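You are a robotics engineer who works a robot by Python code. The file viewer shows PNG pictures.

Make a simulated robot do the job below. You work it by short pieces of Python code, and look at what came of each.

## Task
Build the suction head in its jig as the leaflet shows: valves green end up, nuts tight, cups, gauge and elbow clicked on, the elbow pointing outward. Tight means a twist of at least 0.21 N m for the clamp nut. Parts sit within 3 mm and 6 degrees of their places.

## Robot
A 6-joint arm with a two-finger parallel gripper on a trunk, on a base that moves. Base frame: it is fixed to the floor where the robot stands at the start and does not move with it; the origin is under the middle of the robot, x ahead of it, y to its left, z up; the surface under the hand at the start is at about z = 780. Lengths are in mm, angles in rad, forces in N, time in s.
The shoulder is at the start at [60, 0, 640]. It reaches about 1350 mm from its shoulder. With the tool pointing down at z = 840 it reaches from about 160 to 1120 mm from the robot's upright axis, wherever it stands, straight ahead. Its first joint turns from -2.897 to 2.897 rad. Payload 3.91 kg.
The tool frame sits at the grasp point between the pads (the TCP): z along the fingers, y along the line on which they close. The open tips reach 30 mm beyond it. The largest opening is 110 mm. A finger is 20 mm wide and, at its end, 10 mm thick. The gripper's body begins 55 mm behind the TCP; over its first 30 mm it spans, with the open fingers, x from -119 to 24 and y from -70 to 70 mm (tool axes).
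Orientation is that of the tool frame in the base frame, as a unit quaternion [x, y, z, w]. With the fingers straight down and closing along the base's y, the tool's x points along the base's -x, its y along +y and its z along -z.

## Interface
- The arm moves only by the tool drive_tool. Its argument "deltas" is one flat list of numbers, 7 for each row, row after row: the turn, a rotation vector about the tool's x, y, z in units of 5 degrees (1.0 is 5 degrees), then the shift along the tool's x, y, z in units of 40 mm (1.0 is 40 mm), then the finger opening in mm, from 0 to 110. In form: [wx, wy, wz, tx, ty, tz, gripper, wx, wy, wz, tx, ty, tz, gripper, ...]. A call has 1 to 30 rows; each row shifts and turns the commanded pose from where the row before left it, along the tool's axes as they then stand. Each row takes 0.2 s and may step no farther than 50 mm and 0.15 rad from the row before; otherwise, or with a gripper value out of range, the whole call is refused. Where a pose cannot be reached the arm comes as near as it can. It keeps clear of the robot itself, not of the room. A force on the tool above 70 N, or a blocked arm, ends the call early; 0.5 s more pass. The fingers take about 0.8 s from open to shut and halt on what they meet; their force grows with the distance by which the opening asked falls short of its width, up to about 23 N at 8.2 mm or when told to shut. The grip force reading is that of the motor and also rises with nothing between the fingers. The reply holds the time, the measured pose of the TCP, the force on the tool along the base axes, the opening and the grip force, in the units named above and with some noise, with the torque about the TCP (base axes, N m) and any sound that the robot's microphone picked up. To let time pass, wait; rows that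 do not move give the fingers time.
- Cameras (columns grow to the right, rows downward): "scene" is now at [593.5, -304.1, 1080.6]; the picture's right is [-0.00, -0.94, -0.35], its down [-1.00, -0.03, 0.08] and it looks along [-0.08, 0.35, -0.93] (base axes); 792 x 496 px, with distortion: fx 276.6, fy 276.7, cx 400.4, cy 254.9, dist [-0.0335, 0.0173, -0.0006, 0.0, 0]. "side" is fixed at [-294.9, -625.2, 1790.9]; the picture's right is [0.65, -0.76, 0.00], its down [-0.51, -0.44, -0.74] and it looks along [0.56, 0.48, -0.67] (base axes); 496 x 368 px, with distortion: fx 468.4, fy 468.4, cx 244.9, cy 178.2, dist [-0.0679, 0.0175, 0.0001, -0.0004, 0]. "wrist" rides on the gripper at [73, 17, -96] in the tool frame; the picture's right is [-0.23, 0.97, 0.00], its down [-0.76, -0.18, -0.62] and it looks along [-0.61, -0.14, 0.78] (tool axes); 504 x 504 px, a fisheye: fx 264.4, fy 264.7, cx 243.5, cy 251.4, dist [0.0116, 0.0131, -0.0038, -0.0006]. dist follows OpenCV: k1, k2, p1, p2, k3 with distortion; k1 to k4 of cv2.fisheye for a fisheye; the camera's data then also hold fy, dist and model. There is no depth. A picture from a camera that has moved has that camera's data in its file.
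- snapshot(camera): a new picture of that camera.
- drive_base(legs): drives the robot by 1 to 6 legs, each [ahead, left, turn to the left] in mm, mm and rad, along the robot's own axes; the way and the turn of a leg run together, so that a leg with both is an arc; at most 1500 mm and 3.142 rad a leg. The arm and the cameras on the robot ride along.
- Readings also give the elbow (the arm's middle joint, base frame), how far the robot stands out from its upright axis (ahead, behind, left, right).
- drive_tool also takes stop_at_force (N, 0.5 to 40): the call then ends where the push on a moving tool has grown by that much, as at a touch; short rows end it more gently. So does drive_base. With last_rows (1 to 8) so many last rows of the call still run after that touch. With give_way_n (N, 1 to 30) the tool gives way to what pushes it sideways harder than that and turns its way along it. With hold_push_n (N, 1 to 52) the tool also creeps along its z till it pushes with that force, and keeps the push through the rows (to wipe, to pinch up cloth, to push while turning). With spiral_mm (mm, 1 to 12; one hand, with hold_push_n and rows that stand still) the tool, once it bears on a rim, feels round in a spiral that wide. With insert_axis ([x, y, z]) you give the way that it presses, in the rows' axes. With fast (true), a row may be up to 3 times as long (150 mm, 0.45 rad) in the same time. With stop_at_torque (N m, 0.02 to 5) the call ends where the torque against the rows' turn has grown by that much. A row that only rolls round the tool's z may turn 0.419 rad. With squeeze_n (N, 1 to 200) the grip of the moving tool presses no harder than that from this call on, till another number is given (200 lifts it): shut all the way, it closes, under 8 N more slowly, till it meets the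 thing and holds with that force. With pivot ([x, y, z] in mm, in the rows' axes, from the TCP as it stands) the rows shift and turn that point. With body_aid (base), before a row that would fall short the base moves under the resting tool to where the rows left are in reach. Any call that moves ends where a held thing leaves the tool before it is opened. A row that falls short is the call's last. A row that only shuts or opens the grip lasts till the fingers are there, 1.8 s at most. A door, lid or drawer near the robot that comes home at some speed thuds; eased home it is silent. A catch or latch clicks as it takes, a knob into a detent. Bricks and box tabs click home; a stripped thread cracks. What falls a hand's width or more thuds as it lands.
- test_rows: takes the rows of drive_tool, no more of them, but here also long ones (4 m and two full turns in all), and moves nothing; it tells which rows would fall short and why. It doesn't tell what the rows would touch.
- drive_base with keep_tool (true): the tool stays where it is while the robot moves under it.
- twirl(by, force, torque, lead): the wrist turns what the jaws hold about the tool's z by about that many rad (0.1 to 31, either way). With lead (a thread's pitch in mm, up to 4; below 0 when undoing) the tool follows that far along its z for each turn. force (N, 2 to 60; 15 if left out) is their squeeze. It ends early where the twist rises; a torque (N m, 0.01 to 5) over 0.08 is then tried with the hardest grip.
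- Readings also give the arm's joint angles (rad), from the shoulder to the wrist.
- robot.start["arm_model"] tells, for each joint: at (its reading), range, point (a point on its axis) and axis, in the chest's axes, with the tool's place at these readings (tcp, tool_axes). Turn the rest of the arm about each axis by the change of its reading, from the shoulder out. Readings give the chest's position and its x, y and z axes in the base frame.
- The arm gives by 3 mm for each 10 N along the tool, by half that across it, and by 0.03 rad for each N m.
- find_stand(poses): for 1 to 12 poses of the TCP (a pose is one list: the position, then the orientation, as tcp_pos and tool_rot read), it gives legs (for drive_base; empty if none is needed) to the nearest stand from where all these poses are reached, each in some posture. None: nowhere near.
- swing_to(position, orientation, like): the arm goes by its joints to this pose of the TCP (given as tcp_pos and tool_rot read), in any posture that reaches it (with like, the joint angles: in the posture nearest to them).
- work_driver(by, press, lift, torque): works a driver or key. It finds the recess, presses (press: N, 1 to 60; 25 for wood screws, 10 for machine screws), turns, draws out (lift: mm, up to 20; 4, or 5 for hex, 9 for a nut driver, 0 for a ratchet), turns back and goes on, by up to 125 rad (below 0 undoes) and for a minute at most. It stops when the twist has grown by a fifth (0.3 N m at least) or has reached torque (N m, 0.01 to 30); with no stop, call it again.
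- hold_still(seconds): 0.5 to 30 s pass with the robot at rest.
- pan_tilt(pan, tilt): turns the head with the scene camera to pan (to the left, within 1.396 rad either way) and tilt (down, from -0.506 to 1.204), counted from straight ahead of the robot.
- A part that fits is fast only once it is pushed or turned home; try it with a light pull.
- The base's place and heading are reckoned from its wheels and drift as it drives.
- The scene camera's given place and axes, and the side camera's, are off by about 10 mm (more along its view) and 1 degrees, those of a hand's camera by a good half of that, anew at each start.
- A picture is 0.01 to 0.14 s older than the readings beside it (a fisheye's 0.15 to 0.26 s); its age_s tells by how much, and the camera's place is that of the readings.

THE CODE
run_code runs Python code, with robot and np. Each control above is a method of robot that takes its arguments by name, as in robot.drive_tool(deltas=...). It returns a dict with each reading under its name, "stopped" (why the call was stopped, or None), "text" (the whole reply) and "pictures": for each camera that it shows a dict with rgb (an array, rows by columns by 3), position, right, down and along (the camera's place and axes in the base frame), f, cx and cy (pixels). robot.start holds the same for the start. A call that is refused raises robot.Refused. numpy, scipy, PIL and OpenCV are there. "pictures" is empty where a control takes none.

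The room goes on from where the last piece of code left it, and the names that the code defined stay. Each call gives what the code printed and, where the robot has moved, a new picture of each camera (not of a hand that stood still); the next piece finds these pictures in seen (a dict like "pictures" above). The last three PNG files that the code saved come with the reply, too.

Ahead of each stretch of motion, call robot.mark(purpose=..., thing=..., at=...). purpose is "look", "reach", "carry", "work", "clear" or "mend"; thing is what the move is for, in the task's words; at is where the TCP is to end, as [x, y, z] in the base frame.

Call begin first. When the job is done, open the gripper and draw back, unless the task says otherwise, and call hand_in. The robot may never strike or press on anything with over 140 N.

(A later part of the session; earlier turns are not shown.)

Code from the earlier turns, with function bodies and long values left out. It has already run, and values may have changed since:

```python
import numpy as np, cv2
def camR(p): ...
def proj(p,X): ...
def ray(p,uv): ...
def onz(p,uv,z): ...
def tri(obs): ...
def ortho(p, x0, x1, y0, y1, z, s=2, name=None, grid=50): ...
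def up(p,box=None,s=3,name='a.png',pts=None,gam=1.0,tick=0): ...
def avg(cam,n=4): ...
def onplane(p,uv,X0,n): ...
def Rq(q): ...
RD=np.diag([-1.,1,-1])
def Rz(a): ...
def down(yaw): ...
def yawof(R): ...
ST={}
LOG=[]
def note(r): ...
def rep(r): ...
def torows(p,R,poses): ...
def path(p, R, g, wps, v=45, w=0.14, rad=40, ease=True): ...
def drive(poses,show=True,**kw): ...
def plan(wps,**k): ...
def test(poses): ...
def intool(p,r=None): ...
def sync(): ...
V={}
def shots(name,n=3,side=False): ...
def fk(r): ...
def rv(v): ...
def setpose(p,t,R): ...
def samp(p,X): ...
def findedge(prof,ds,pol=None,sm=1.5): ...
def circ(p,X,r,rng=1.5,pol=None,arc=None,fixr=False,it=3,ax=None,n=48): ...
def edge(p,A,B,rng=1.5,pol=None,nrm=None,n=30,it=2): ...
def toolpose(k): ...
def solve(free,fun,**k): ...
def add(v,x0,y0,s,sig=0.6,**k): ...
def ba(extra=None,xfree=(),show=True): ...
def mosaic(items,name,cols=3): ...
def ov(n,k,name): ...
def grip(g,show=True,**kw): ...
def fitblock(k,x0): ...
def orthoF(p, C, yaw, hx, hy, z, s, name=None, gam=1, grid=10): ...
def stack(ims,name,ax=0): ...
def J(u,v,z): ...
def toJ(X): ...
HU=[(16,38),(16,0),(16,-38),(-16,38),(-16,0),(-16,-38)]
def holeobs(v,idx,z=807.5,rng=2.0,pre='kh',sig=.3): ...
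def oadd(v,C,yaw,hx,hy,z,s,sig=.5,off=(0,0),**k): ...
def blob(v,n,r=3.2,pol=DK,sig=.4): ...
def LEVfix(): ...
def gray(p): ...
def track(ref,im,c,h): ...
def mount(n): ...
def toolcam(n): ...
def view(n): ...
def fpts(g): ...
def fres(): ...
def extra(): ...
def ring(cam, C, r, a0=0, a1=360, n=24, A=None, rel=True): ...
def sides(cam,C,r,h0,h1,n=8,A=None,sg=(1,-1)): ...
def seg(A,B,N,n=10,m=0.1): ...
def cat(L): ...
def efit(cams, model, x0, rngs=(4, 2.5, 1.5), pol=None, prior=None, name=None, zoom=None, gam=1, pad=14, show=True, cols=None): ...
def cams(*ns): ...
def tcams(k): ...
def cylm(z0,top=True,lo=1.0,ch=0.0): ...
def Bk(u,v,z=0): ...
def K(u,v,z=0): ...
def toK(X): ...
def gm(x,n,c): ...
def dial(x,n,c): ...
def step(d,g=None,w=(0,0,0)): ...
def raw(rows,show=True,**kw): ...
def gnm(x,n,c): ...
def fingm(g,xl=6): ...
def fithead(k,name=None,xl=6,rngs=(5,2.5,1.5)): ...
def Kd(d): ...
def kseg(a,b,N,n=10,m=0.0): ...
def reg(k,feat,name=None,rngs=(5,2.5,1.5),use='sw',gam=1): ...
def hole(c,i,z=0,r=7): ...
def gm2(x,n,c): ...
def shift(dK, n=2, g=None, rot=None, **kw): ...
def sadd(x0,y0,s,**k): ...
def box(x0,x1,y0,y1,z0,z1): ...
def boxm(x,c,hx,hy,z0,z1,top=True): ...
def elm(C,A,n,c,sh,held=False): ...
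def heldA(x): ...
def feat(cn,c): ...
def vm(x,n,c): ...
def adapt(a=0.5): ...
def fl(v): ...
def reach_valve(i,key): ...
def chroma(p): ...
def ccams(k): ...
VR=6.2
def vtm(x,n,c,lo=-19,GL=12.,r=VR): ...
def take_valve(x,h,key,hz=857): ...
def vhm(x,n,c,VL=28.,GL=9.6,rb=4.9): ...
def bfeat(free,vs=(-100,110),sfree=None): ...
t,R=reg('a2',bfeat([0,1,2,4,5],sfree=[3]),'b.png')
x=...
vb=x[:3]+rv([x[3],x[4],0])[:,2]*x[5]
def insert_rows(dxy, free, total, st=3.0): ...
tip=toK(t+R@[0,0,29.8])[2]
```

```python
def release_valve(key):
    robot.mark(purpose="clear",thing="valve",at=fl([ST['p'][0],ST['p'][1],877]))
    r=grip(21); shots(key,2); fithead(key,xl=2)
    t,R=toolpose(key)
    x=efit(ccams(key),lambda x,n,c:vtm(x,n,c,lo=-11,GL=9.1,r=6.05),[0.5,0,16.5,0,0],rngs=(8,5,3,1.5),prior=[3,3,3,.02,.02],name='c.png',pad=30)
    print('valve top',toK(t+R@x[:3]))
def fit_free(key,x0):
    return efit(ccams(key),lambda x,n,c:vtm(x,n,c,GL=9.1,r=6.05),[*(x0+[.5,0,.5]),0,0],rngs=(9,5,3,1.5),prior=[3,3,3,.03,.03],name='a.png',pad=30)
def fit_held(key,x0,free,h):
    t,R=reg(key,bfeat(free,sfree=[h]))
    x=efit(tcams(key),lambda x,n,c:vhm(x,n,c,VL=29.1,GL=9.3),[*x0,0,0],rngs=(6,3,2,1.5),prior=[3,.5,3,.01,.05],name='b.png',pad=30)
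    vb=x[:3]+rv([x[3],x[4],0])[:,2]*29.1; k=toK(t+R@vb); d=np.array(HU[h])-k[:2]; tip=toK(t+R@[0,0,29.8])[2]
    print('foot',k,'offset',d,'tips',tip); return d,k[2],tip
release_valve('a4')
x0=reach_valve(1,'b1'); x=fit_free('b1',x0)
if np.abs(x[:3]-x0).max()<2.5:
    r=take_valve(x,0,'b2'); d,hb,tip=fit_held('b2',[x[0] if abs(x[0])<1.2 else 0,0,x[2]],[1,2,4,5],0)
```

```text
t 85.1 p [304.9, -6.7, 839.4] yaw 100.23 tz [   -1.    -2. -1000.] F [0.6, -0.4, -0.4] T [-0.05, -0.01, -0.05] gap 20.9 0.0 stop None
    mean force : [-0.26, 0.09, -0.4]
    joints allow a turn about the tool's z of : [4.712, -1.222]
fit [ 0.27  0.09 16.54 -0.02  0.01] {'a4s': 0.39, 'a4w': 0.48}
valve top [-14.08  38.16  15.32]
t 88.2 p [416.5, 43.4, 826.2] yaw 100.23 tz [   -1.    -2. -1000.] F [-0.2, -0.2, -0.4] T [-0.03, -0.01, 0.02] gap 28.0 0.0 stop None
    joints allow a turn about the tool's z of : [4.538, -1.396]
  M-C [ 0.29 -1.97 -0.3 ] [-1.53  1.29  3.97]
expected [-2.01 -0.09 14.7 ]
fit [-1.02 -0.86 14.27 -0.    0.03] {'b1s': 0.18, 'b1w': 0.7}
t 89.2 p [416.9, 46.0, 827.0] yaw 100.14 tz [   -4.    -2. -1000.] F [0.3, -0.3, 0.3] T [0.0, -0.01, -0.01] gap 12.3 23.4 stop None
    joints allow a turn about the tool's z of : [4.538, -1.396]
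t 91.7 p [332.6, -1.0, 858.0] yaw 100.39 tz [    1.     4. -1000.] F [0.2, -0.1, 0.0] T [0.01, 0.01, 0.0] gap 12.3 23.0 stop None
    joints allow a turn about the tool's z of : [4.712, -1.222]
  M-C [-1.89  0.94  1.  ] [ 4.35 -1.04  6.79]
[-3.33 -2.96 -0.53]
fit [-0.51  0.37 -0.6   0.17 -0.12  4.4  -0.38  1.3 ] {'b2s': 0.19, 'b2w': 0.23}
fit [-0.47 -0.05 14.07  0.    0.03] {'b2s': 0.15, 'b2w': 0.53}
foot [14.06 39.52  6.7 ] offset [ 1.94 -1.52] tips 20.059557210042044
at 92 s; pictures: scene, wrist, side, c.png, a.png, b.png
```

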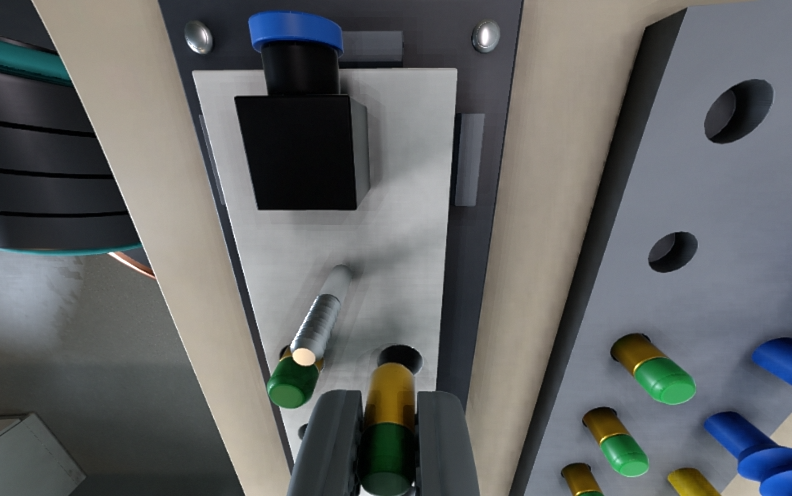

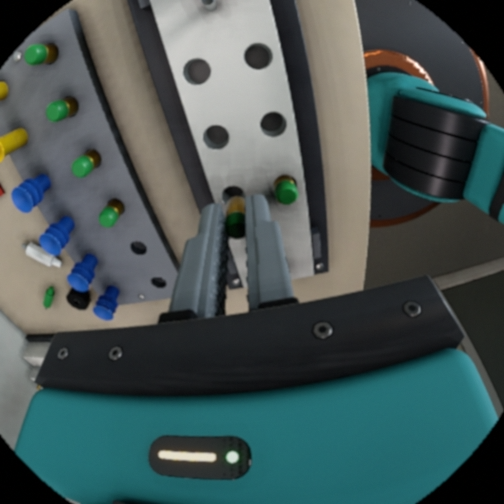

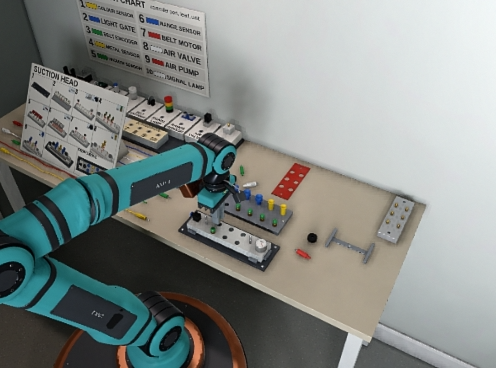

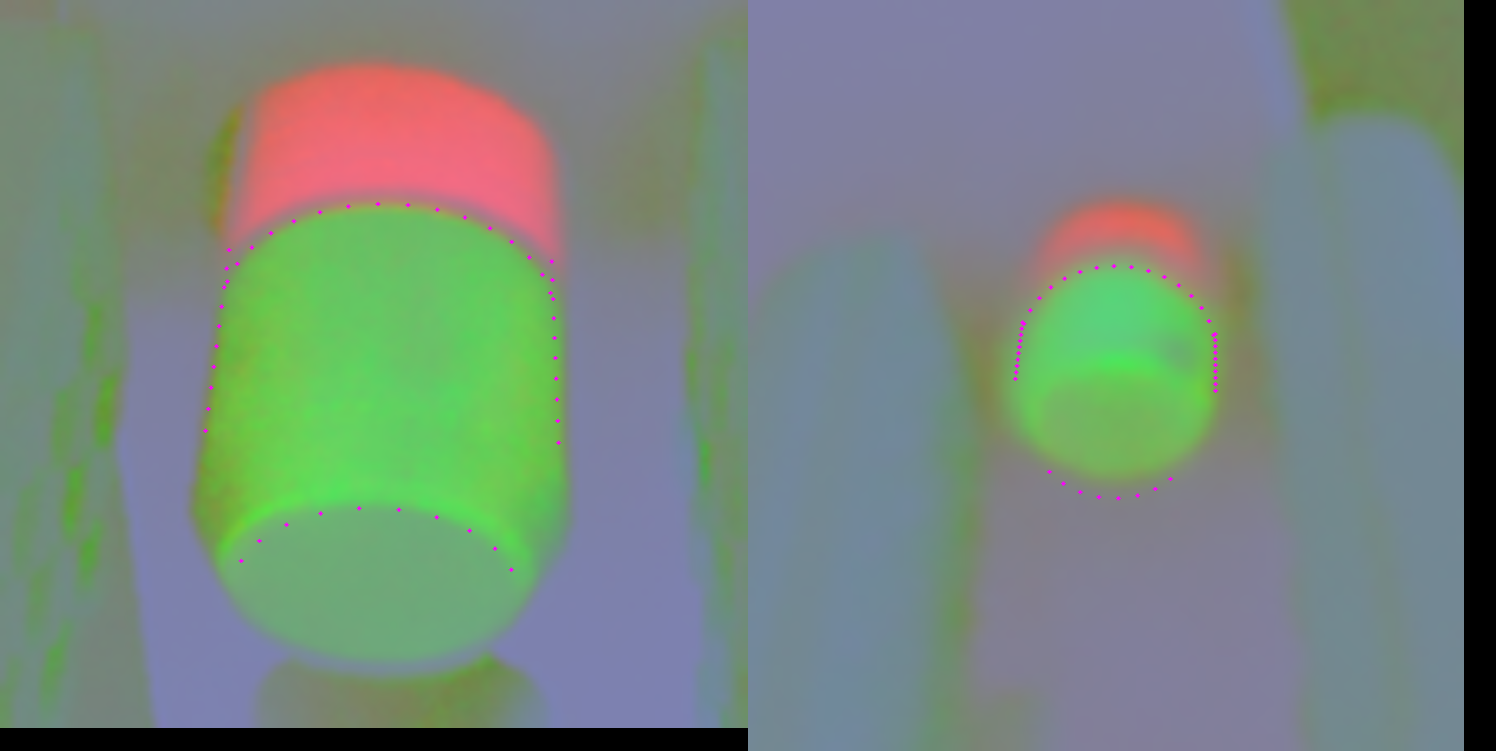

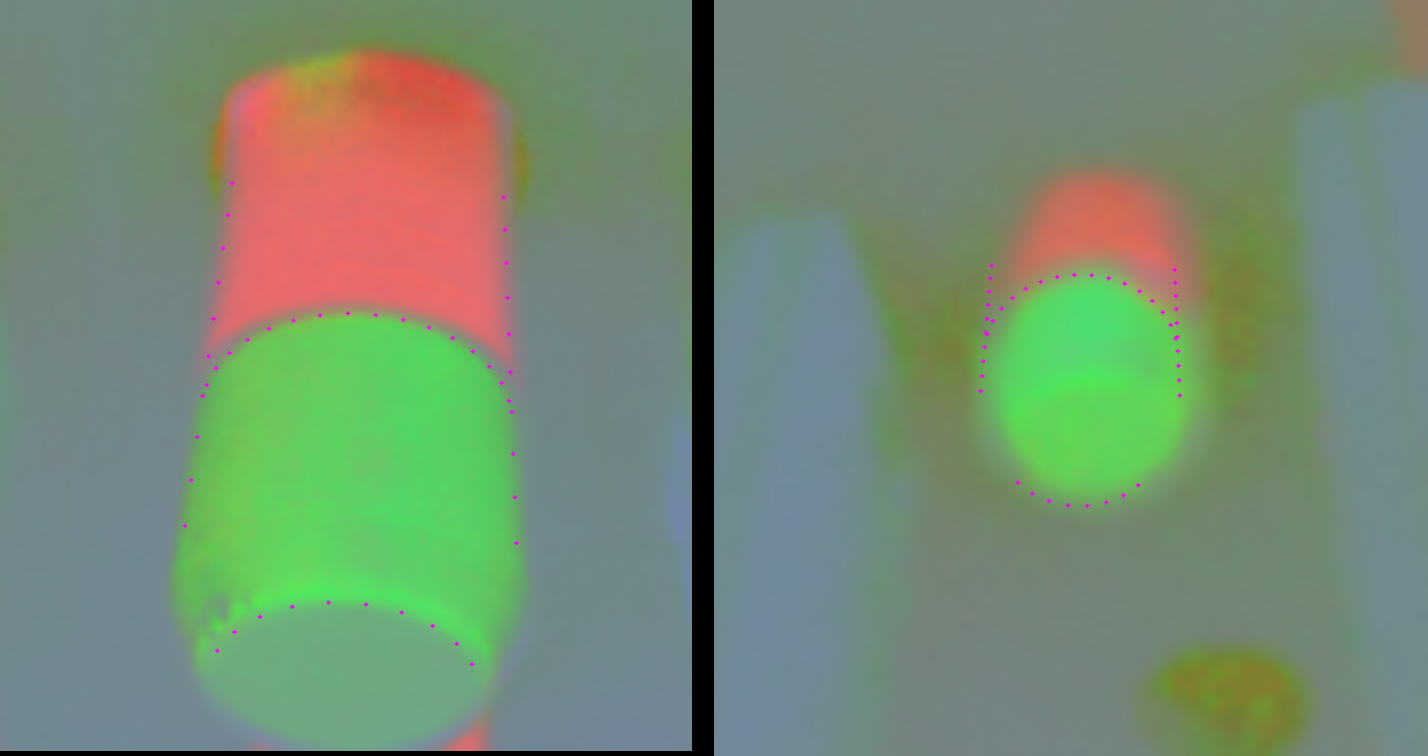

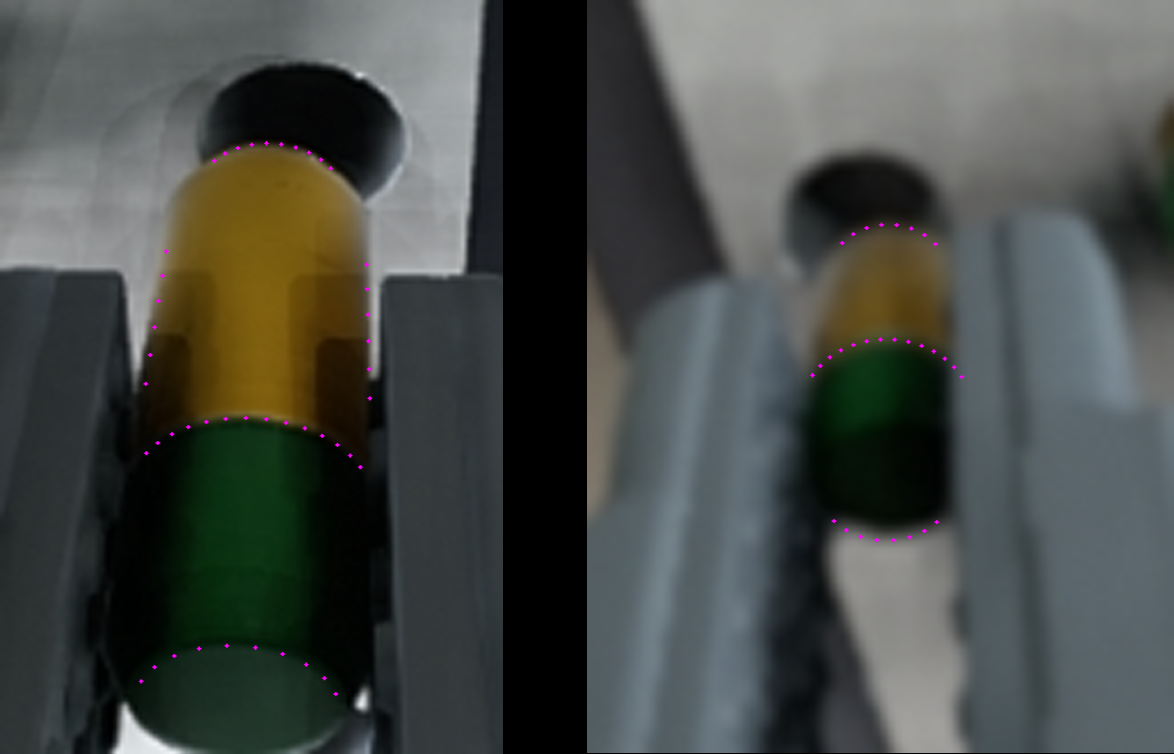

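```python
def put_valve(d,hb,tip,key):
    r=raw(insert_rows(d,max(min(hb-2,5),2.5),tip-1.3,3.3),stop_at_force=6)
    if r['stopped'] or r['force'][2]>4: return False
    release_valve(key); return True
def fetch_valve(i,h,free,k):
    x0=reach_valve(i,k+'1'); x=fit_free(k+'1',x0)
    if np.abs(x[:3]-x0).max()>2.8: return None
    r=take_valve(x,h,k+'2')
    if r['stopped'] or not 9<r['finger_gap']<13.5: return None
    return fit_held(k+'2',[x[0] if abs(x[0])<1.2 else 0,0,x[2]],free,h)
if put_valve(d,hb,tip,'b4'):
    nx=fetch_valve(2,4,[1,2,5],'c')
```

```text
t 93.7 p [335.7, -2.2, 839.1] yaw 100.39 tz [    1.     4. -1000.] F [-0.2, 0.9, 0.3] T [0.04, 0.01, -0.01] gap 12.3 22.8 stop None
    joints allow a turn about the tool's z of : [4.712, -1.222]
t 94.3 p [335.1, -2.3, 837.5] yaw 100.39 tz [   -1.     6. -1000.] F [0.6, -0.4, -0.3] T [-0.02, 0.02, 0.0] gap 20.9 0.0 stop None
    mean force : [0.08, -0.14, -0.25]
    joints allow a turn about the tool's z of : [4.712, -1.222]
fit [-1.01  0.33 15.84 -0.01  0.02] {'b4s': 0.53, 'b4w': 0.7}
valve top [16.21 38.64 14.12]
t 96.6 p [425.1, 6.7, 827.1] yaw 99.73 tz [   -2.     4. -1000.] F [0.5, -0.2, -0.1] T [-0.03, -0.01, 0.03] gap 28.1 0.0 stop None
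    joints allow a turn about the tool's z of : [4.712, -1.222]
  M-C [1.94 0.72 0.6 ] [ 4.1   1.78 -4.73]
expected [ 0.45  2.02 15.6 ]
fit [ 0.72  1.55 14.99 -0.    0.02] {'c1s': 0.16, 'c1w': 0.55}
t 97.7 p [422.4, 6.4, 827.2] yaw 99.82 tz [   -3.     3. -1000.] F [0.9, -0.7, 0.6] T [-0.02, 0.01, -0.01] gap 12.1 23.1 stop None
    joints allow a turn about the tool's z of : [4.712, -1.222]
t 100.9 p [308.3, -44.5, 856.8] yaw 99.66 tz [    0.    -3. -1000.] F [-0.4, -0.5, -0.8] T [0.0, -0.01, -0.01] gap 12.1 22.9 stop None
    joints allow a turn about the tool's z of : [4.887, -1.047]
  M-C [-1.27  0.42 -0.2 ] [-2.82 -0.25 -6.02]
[-1.77 -2.81  0.14]
fit [-0.89  0.05 -0.06 -1.23 -0.09 -0.6  -1.03  0.96] {'c2s': 0.13, 'c2w': 0.35}
fit [ 0.58 -0.1  14.01 -0.    0.03] {'c2s': 0.19, 'c2w': 0.41}
foot [-18.15  -0.79   6.1 ] offset [2.15 0.79] tips 19.39124355661602
at 101 s; pictures: scene, wrist, side, c.png, a.png, b.png
```

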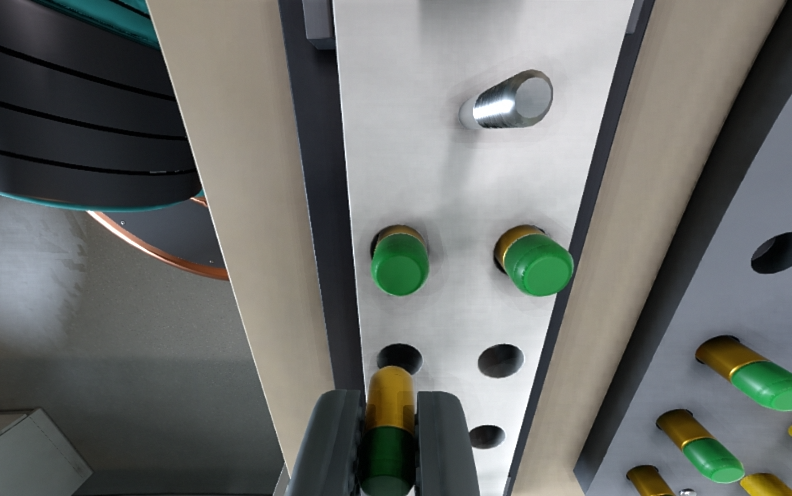

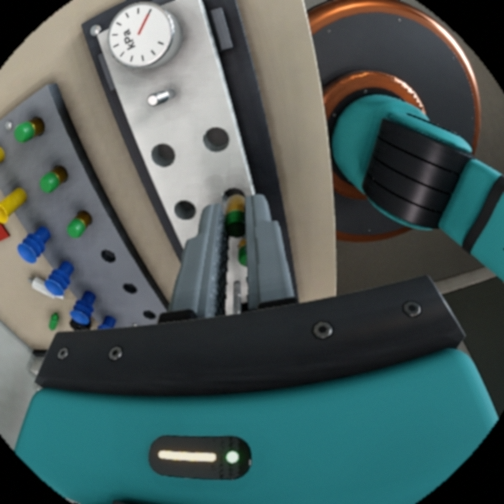

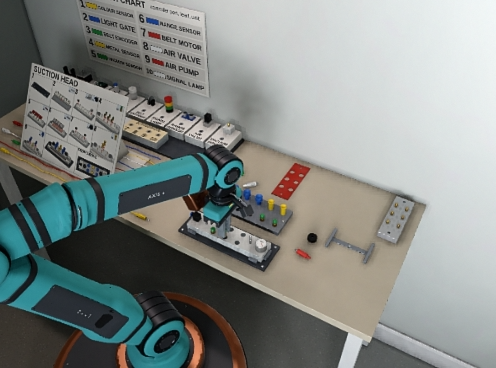

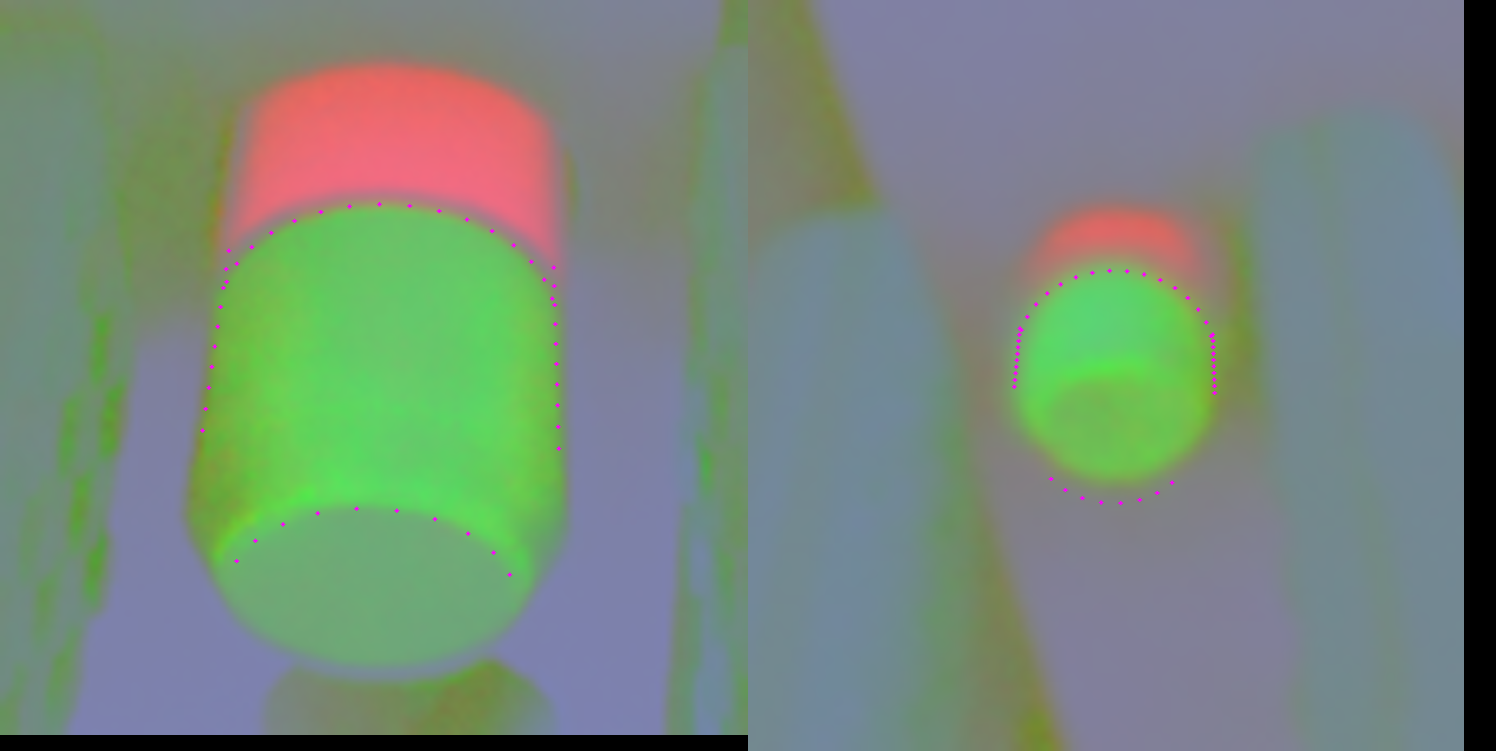

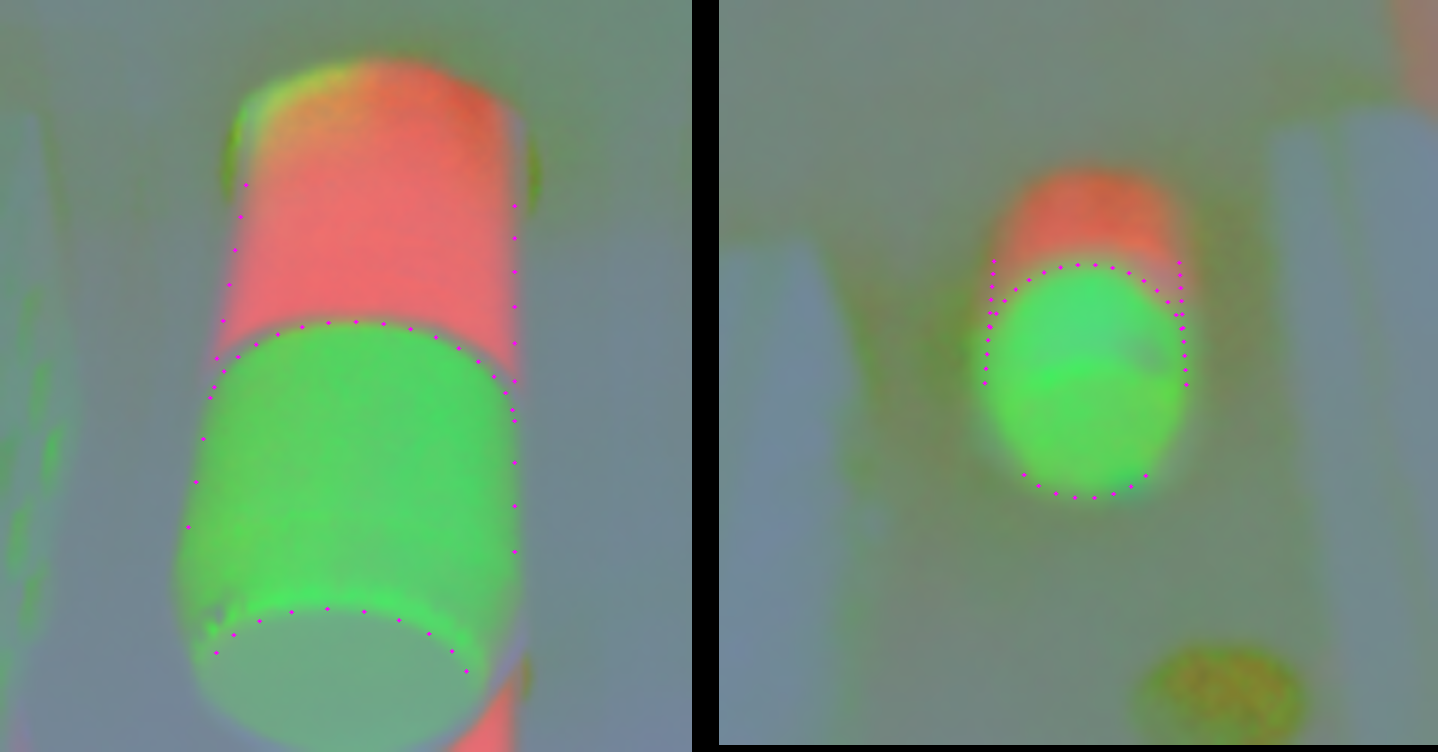

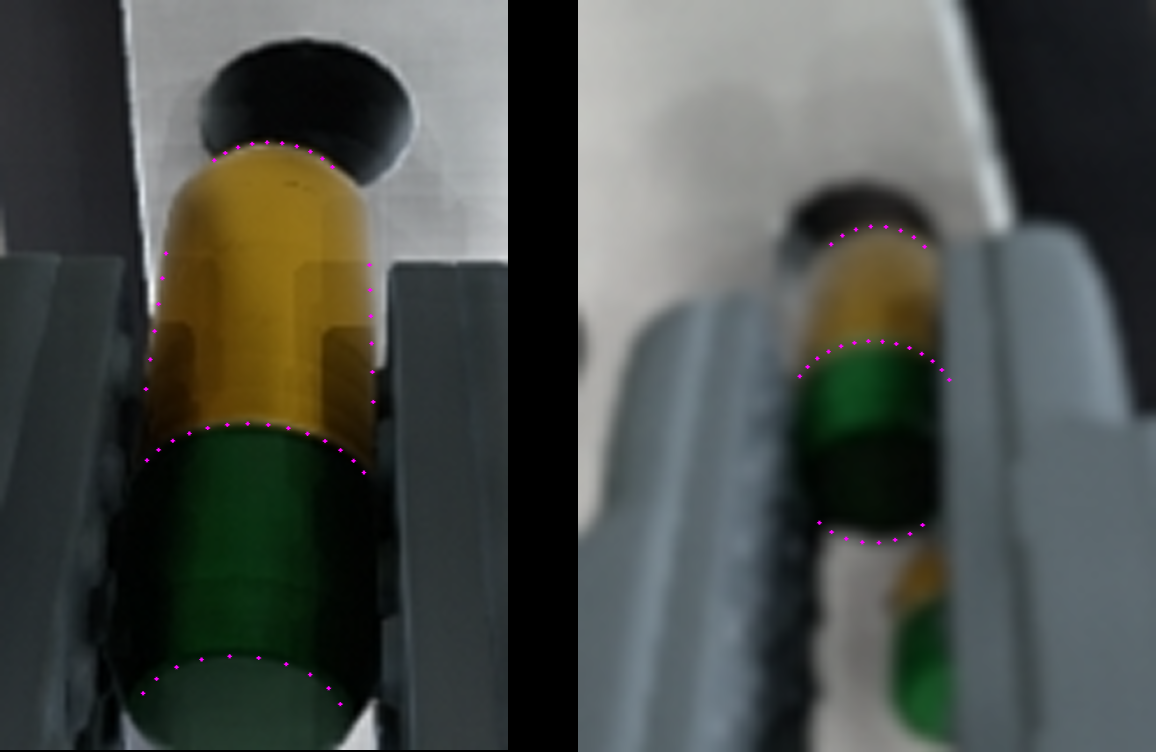

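```python
_ef=efit
QUIET=[True]
def efit(*a,**k):
    if QUIET[0]: k['name']=None
    return _ef(*a,**k)
ok=False
if put_valve(*nx,'c4'):
    nx=fetch_valve(3,1,[2,5],'d')
    if nx is not None and np.abs(nx[0]).max()<4 and put_valve(*nx,'d4'):
        nx=fetch_valve(4,5,[2],'e'); ok=True
print(ok)
```

```text
t 103.1 p [311.2, -43.9, 838.9] yaw 99.66 tz [    0.    -3. -1000.] F [-1.3, -0.2, -0.2] T [-0.01, 0.03, -0.01] gap 12.1 22.7 stop None
    joints allow a turn about the tool's z of : [4.887, -1.047]
t 103.7 p [311.2, -43.5, 839.3] yaw 99.66 tz [    0.    -3. -1000.] F [-0.6, 0.1, -0.7] T [-0.04, 0.04, -0.02] gap 21.1 0.0 stop None
    mean force : [-0.11, 0.14, 0.11]
    joints allow a turn about the tool's z of : [4.887, -1.047]
fit [ 0.98  0.22 15.76 -0.03  0.  ] {'c4s': 0.42, 'c4w': 0.66}
valve top [-14.38   0.1   16.  ]
t 106.2 p [431.0, -33.3, 826.2] yaw 100.23 tz [    3.     0. -1000.] F [-0.2, -1.2, -0.4] T [-0.02, 0.0, -0.01] gap 28.4 0.1 stop None
    joints allow a turn about the tool's z of : [4.712, -1.047]
  M-C [ 0.89  0.11 -0.3 ] [ 0.25 -2.82  3.97]
expected [-0.05  0.94 14.7 ]
fit [ 1.08 -0.32 13.9  -0.    0.  ] {'d1s': 0.15, 'd1w': 0.69}
t 106.8 p [430.0, -30.5, 826.7] yaw 100.30 tz [    3.     0. -1000.] F [0.2, 0.0, -0.3] T [-0.01, 0.04, -0.03] gap 11.9 22.9 stop None
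    mean force : [0.16, 0.12, -0.25]
    joints allow a turn about the tool's z of : [4.712, -1.047]
t 109.2 p [342.0, -39.3, 858.5] yaw 100.23 tz [    2.    -1. -1000.] F [-0.3, 0.3, 0.4] T [0.02, 0.0, 0.02] gap 11.9 22.8 stop None
    joints allow a turn about the tool's z of : [4.887, -1.047]
  M-C [0.91 0.06 1.5 ] [-1.29 -1.53  3.97]
[-3.33 -2.95 -0.15]
fit [-2.45 -0.4  -0.78  0.3  -0.    0.03 -0.54  1.99] {'d2s': 0.17, 'd2w': 0.27}
fit [ 1.28  0.   13.03 -0.01  0.03] {'d2s': 0.23, 'd2w': 0.41}
foot [14.35 -2.2   8.05] offset [1.65 2.2 ] tips 20.373513313460876
t 111.3 p [342.3, -36.4, 838.9] yaw 100.23 tz [    3.     0. -1000.] F [-0.5, -0.7, -0.4] T [-0.03, -0.05, -0.02] gap 11.9 23.1 stop None
    joints allow a turn about the tool's z of : [4.887, -1.047]
t 111.8 p [342.6, -36.3, 839.2] yaw 100.23 tz [    0.    -0. -1000.] F [0.3, 0.1, -0.1] T [-0.01, -0.04, 0.0] gap 20.8 0.1 stop None
    mean force : [0.13, -0.01, 0.02]
    joints allow a turn about the tool's z of : [4.887, -1.047]
fit [ 0.85  0.12 16.01 -0.01  0.01] {'d4s': 0.44, 'd4w': 0.81}
valve top [17.9   1.9  15.65]
t 114.4 p [438.0, -73.2, 826.9] yaw 100.23 tz [    0.    -0. -1000.] F [0.2, 0.2, -0.1] T [-0.01, -0.01, 0.0] gap 28.1 0.1 stop None
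    joints allow a turn about the tool's z of : [4.887, -1.047]
  M-C [ 0.95 -0.4   0.4 ] [0.   0.   3.97]
expected [-0.56  0.86 15.4 ]
fit [-0.1   0.72 13.63 -0.    0.02] {'e1s': 0.2, 'e1w': 0.78}
t 115.4 p [437.3, -71.5, 826.0] yaw 100.14 tz [    0.    -3. -1000.] F [0.6, 0.9, 1.5] T [0.04, -0.03, -0.04] gap 12.3 22.9 stop None
    joints allow a turn about the tool's z of : [4.887, -1.047]
t 118.1 p [316.9, -81.0, 856.8] yaw 99.82 tz [   -1.    -2. -1000.] F [-0.4, 1.0, -0.5] T [0.01, 0.01, -0.02] gap 12.3 23.0 stop None
    joints allow a turn about the tool's z of : [5.061, -0.873]
  M-C [ 0.73  1.34 -0.2 ] [-1.53  1.29 -3.2 ]
[-3.94 -2.72 -0.75]
fit [-0.77 -0.32 -1.04 -0.26 -0.6  -0.74 -0.68 -0.01] {'e2s': 1.2, 'e2w': 1.05}
fit [ 0.28  0.14 13.32 -0.01  0.02] {'e2s': 0.23, 'e2w': 0.33}
foot [-16.32 -38.01   5.8 ] offset [0.32 0.01] tips 18.4143471562669
True
at 118 s; pictures: scene, wrist, side
```

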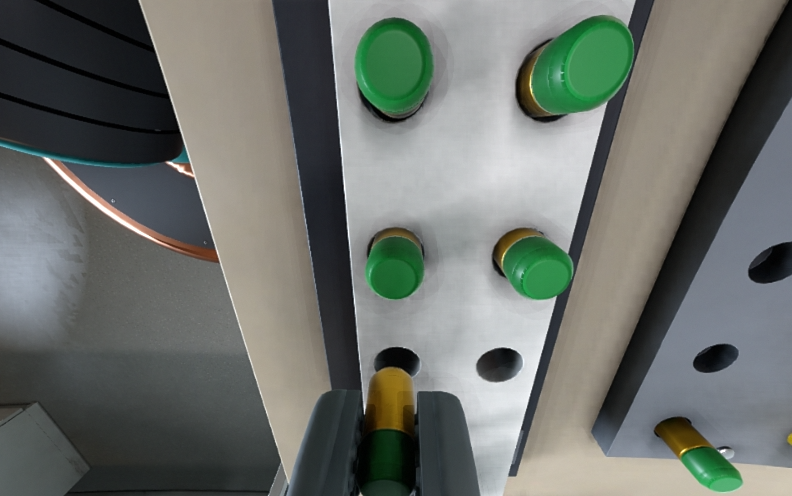

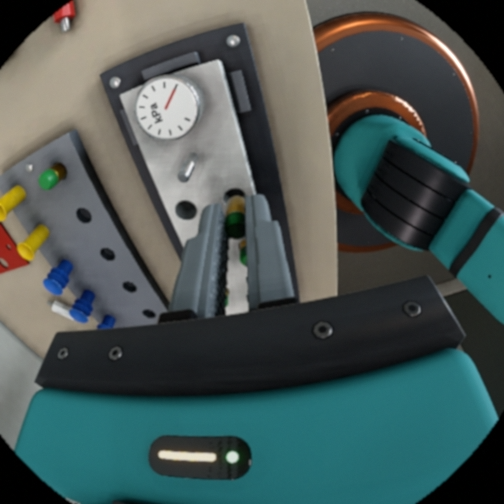

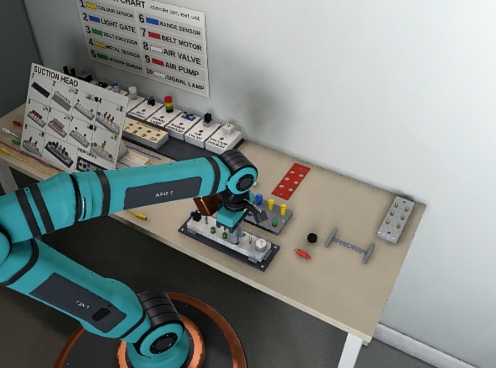

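```python
def bfeat(free,sfree=None):
    def feat(cn,c):
        v0=toK(c['position'])[1]
        if cn=='s':
            L=[kseg((s*28,v0-5,0),(s*28,v0-55,0),(s,0,0),10) for s in (1,-1)][1:]
            L+=[ring(c,K(*HU[i]),7.1,-100,100,16) for i in (sfree or [])]+[ring(c,K(*HU[i]),7.1,0,360,20) for i in free]
            return L
        return [hole(c,i) for i in free]+[ring(c,K(*HU[i]),6.9,-60,60,8) for i in sfree]+[kseg((s*28,-115,0),(s*28,-58,0),(s,0,0),14) for s in (1,-1)]+[kseg((-26,-118,0),(-14,-118,0),(0,-1,0),5),kseg((26,-118,0),(17,-118,0),(0,-1,0),5)]
    return feat
QUIET[0]=False
t,R=reg('e2',bfeat([2],[5]),'a.png')
nx=fit_held('e2',[.3,0,13.3],[2],5)
```

```text
fit [-1.77 -0.61 -1.15 -0.75 -1.33  0.53 -0.12  0.4 ] {'e2s': 0.18, 'e2w': 0.25}
fit [-1.74 -0.59 -1.2  -0.69 -1.31  0.27 -0.2   0.27] {'e2s': 0.18, 'e2w': 0.27}
fit [ 0.32  0.18 13.23 -0.01  0.03] {'e2s': 0.23, 'e2w': 0.37}
foot [-17.38 -38.15   5.74] offset [1.38 0.15] tips 18.258162729594233
at 118 s; pictures: a.png, b.png
```

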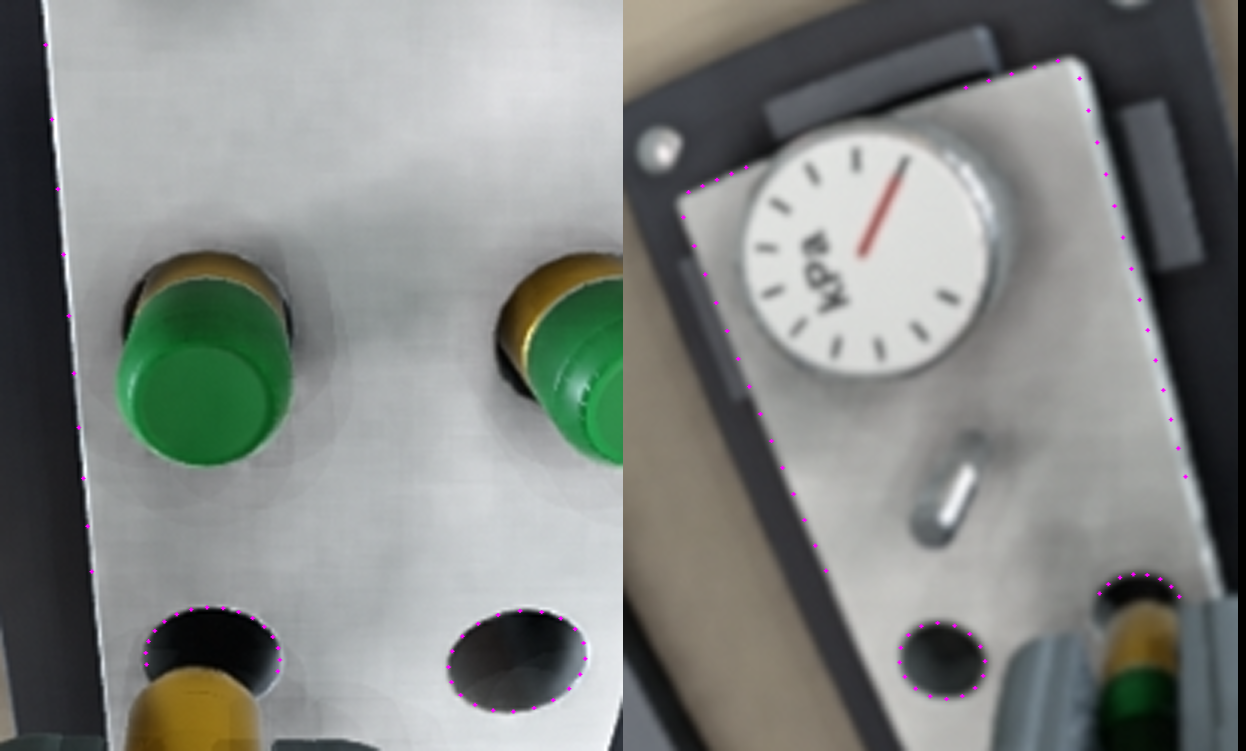

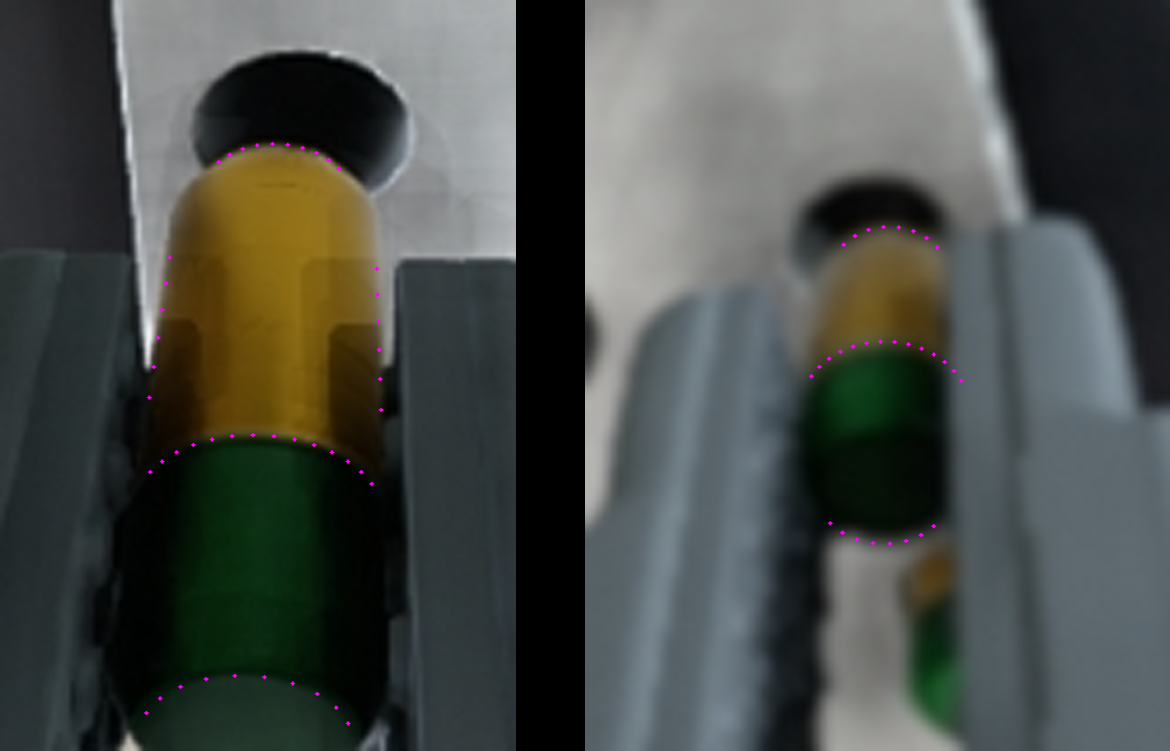

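```python
QUIET[0]=True
KOFF=np.array([1.3,0.3,0.5])
def take_valve(x,h,key,hz=857):
    d=np.array([x[0] if abs(x[0])>1.2 else 0,x[1] if abs(x[1])>.6 else 0,0])
    rows=([step(d,20)] if np.any(d) else [])+[step([0,0,0],0)]
    r=raw(rows)
    if not 9<r['finger_gap']<13.5: return r
    tg=K(*HU[h])+KOFF; p=ST['cp']
    robot.mark(purpose="carry",thing="valve",at=fl([tg[0],tg[1],838.5]))
    r=drive(plan([([p[0],p[1],p[2]+12],None,0,8),([p[0],p[1],877],None,0,20),([tg[0],tg[1],877],down(100),0,30),([tg[0],tg[1],hz],None,0,12)],rad=12))
    adapt(0.4); shots(key,3); print(fithead(key,xl=3))
    return r
if put_valve(*nx,'e4'):
    nx=fetch_valve(5,2,[],'f')
QUIET[0]=False
t,R=reg('f2',bfeat([],[2]),'a.png')
```

```text
t 120.1 p [317.8, -82.9, 840.6] yaw 99.82 tz [   -1.    -2. -1000.] F [0.0, 0.4, 0.3] T [0.01, -0.02, -0.01] gap 12.3 23.1 stop None
    joints allow a turn about the tool's z of : [5.061, -0.873]
t 120.8 p [317.6, -82.8, 840.2] yaw 99.82 tz [   -1.    -2. -1000.] F [0.0, 0.4, -0.2] T [0.02, 0.0, -0.03] gap 21.2 0.1 stop None
    mean force : [0.14, 0.27, -0.09]
    joints allow a turn about the tool's z of : [5.061, -0.873]
fit [-0.41 -0.02 17.45  0.01  0.02] {'e4s': 0.39, 'e4w': 0.45}
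valve top [-14.68 -38.32  15.21]
t 123.7 p [443.0, -111.3, 825.5] yaw 99.82 tz [   -4.    -2. -1000.] F [-1.1, 0.1, 0.4] T [-0.03, 0.0, 0.02] gap 27.9 0.0 stop None
    joints allow a turn about the tool's z of : [4.887, -0.873]
  M-C [-1.   0.9 -1. ] [-1.78  4.1  -3.2 ]
expected [ 1.04 -0.89 14.  ]
fit [-0.05 -0.71 13.7  -0.    0.02] {'f1s': 0.18, 'f1w': 1.18}
t 124.7 p [443.4, -111.8, 825.5] yaw 99.82 tz [    3.     0. -1000.] F [-0.8, 0.4, 0.3] T [0.04, 0.0, 0.01] gap 12.1 22.7 stop None
    joints allow a turn about the tool's z of : [4.887, -0.873]
t 127.4 p [347.9, -77.1, 856.9] yaw 99.82 tz [    3.     0. -1000.] F [0.4, 0.1, -0.1] T [-0.01, -0.01, 0.0] gap 12.1 23.1 stop None
    joints allow a turn about the tool's z of : [4.887, -0.873]
  M-C [-1.09 -0.62 -0.1 ] [ 0.25 -2.82 -3.2 ]
[-3.35 -2.88 -0.33]
fit [-2.05  0.48 -0.16  0.34 -1.26  0.33 -0.6   1.26] {'f2s': 0.2, 'f2w': 0.25}
fit [ 0.15  0.04 13.48  0.    0.03] {'f2s': 0.24, 'f2w': 0.35}
foot [ 14.41 -38.4    6.62] offset [1.59 0.4 ] tips 19.395046081168857
fit [-2.04  0.5  -0.31  0.05 -1.3   0.26 -0.33  0.74] {'f2s': 0.1, 'f2w': 0.22}
at 127 s; pictures: scene, wrist, side, a.png
```

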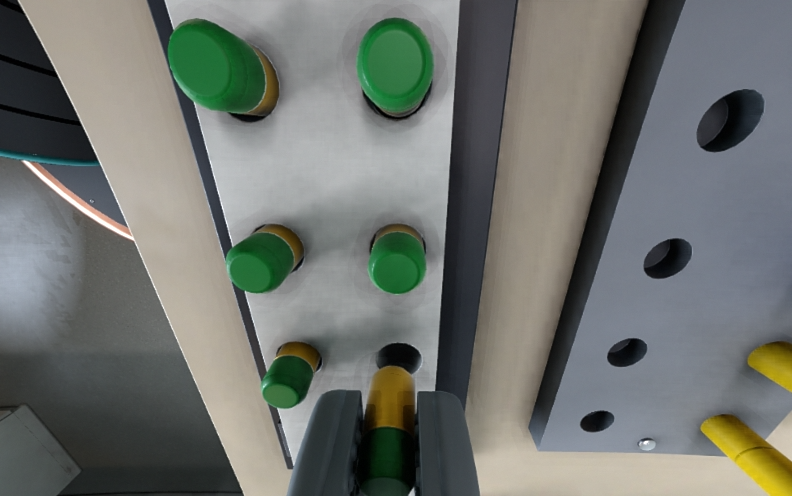

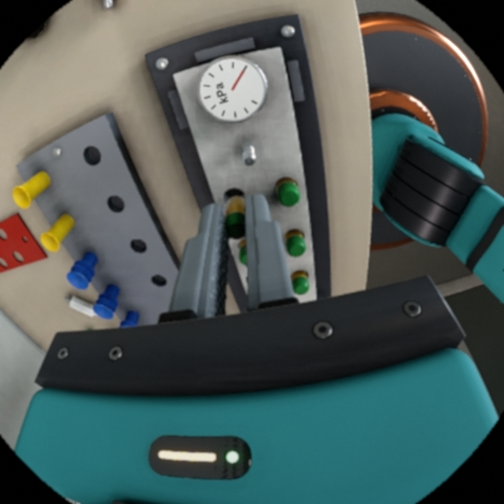

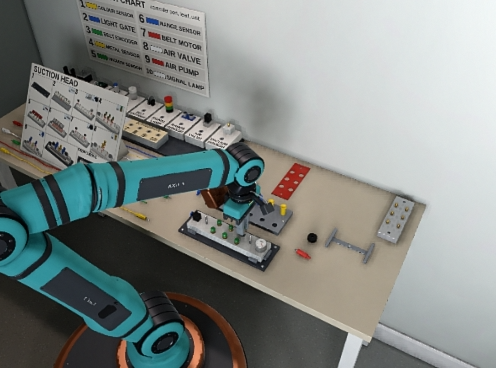

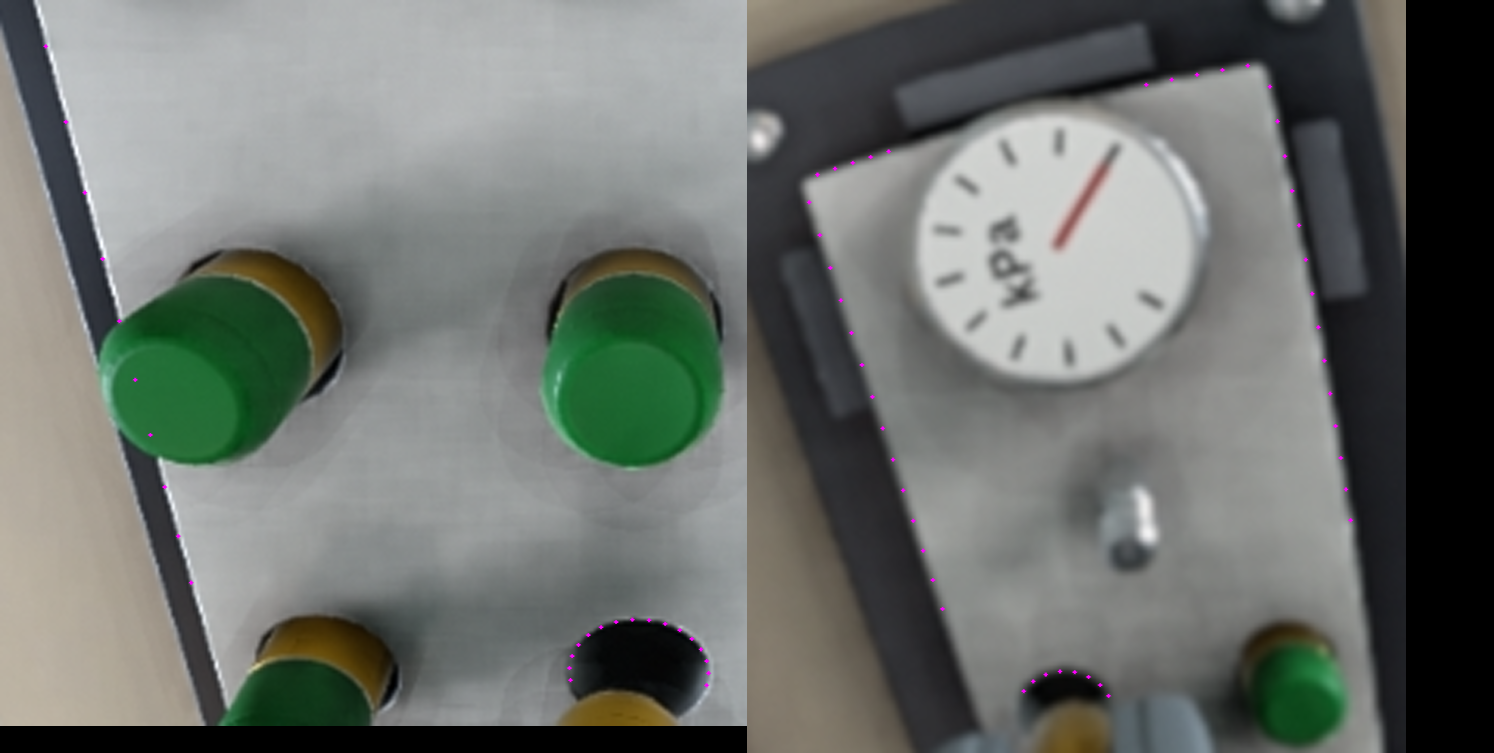

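```python
QUIET[0]=True
print(put_valve(*nx,'f4'))
QUIET[0]=False
for L in LOG[:1]+LOG[4:]:
    y=yawof(Rq(L['tool_rot'])); so=L['stands out']; p=L['tcp_pos']
    if abs(p[1])>190 or p[0]>370 and abs(y+25)<2: print(p,'%.0f'%y,'ahead %.0f left %.0f right %.0f'%(so[0]+3.4-p[0],so[2]-p[1],so[3]+p[1]))
E1=onz(view('1s'),[[0,333.5],[200,306],[455,265]],779.3); print(toK(E1))
print(toK(onz(view('1s'),[[482,348.5],[600,330],[700,312]],0)))
print(toK(onz(view('Bs'),[[90,0],[180,262],[272,495]],779.3)))
def plm(x,n,c,z,hx=83,hy=28,holes=True):
    A=Rz(x[2]); C=np.array([x[0],x[1],z]); q=lambda a,b:C+A@[a,b,0]
    L=[seg(q(-hx,s*hy),q(hx,s*hy),s*A[:,1],16) for s in (1,-1)]+[seg(q(s*hx,-hy),q(s*hx,hy),s*A[:,0],8) for s in (1,-1)]
    return L
stack([orthoF(view(v),[635.2,-32.6],100.2,35,95,781.7,7.5,grid=10) for v in ('0s','1s','Bs')],'a.png')
print(toK([635.2,-32.6,780]),toK([692.6,-365.6,780]))
```

```text
t 129.4 p [347.9, -75.6, 838.7] yaw 99.82 tz [    3.     0. -1000.] F [0.1, -0.5, 0.2] T [-0.02, 0.02, -0.01] gap 12.2 23.1 stop None
    joints allow a turn about the tool's z of : [4.887, -0.873]
t 130.3 p [348.0, -75.7, 838.2] yaw 99.82 tz [    3.     0. -1000.] F [-0.1, -0.4, 0.4] T [0.01, 0.02, 0.01] gap 21.2 0.0 stop None
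    mean force : [-0.19, 0.08, 0.0]
    joints allow a turn about the tool's z of : [4.887, -0.873]
fit [-0.4  -0.38 16.15  0.    0.01] {'f4s': 0.46, 'f4w': 0.63}
valve top [ 16.93 -36.59  14.51]
True
[491.6, -342.8, 1050.8] -0 ahead 127 left 648 right 69
[378.0, 86.6, 1031.2] -25 ahead 119 left 218 right 392
[642.1, -203.4, 917.1] -81 ahead 64 left 508 right 117
[643.2, -200.0, 812.5] -81 ahead 69 left 505 right 118
[642.9, -199.2, 813.6] -81 ahead 70 left 504 right 119
[438.1, -392.8, 858.6] -80 ahead 71 left 698 right 119
[437.3, -392.9, 816.4] -77 ahead 75 left 698 right 119
[436.5, -392.2, 818.1] -77 ahead 76 left 697 right 119
[403.8, -298.2, 880.8] -78 ahead 75 left 603 right 118
[426.9, -394.1, 812.3] -78 ahead 74 left 699 right 118
[427.8, -392.1, 812.3] -78 ahead 74 left 697 right 118
[426.6, -390.9, 830.7] -78 ahead 73 left 696 right 119
[419.5, 315.7, 844.0] -98 ahead 71 left 98 right 621
[419.9, 314.5, 810.4] -99 ahead 74 left 98 right 620
[422.0, 315.8, 813.5] -99 ahead 72 left 99 right 621
[[ 416.44   89.07  -28.25]
 [ 412.23 -128.54  -28.25]
 [ 415.19 -445.26  -28.25]]
[[  407.46  -676.33  -807.55]
 [  396.88 -1154.61  -807.55]
 [  398.29 -1584.47  -807.55]]
[[ 414.98 -335.46  -28.25]
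 [ 421.47 -208.59  -28.25]
 [ 418.95   54.36  -28.25]]
[306.82 -44.41 -27.55] [ 305.52 -382.32  -27.55]
at 130 s; pictures: scene, wrist, side, a.png
```

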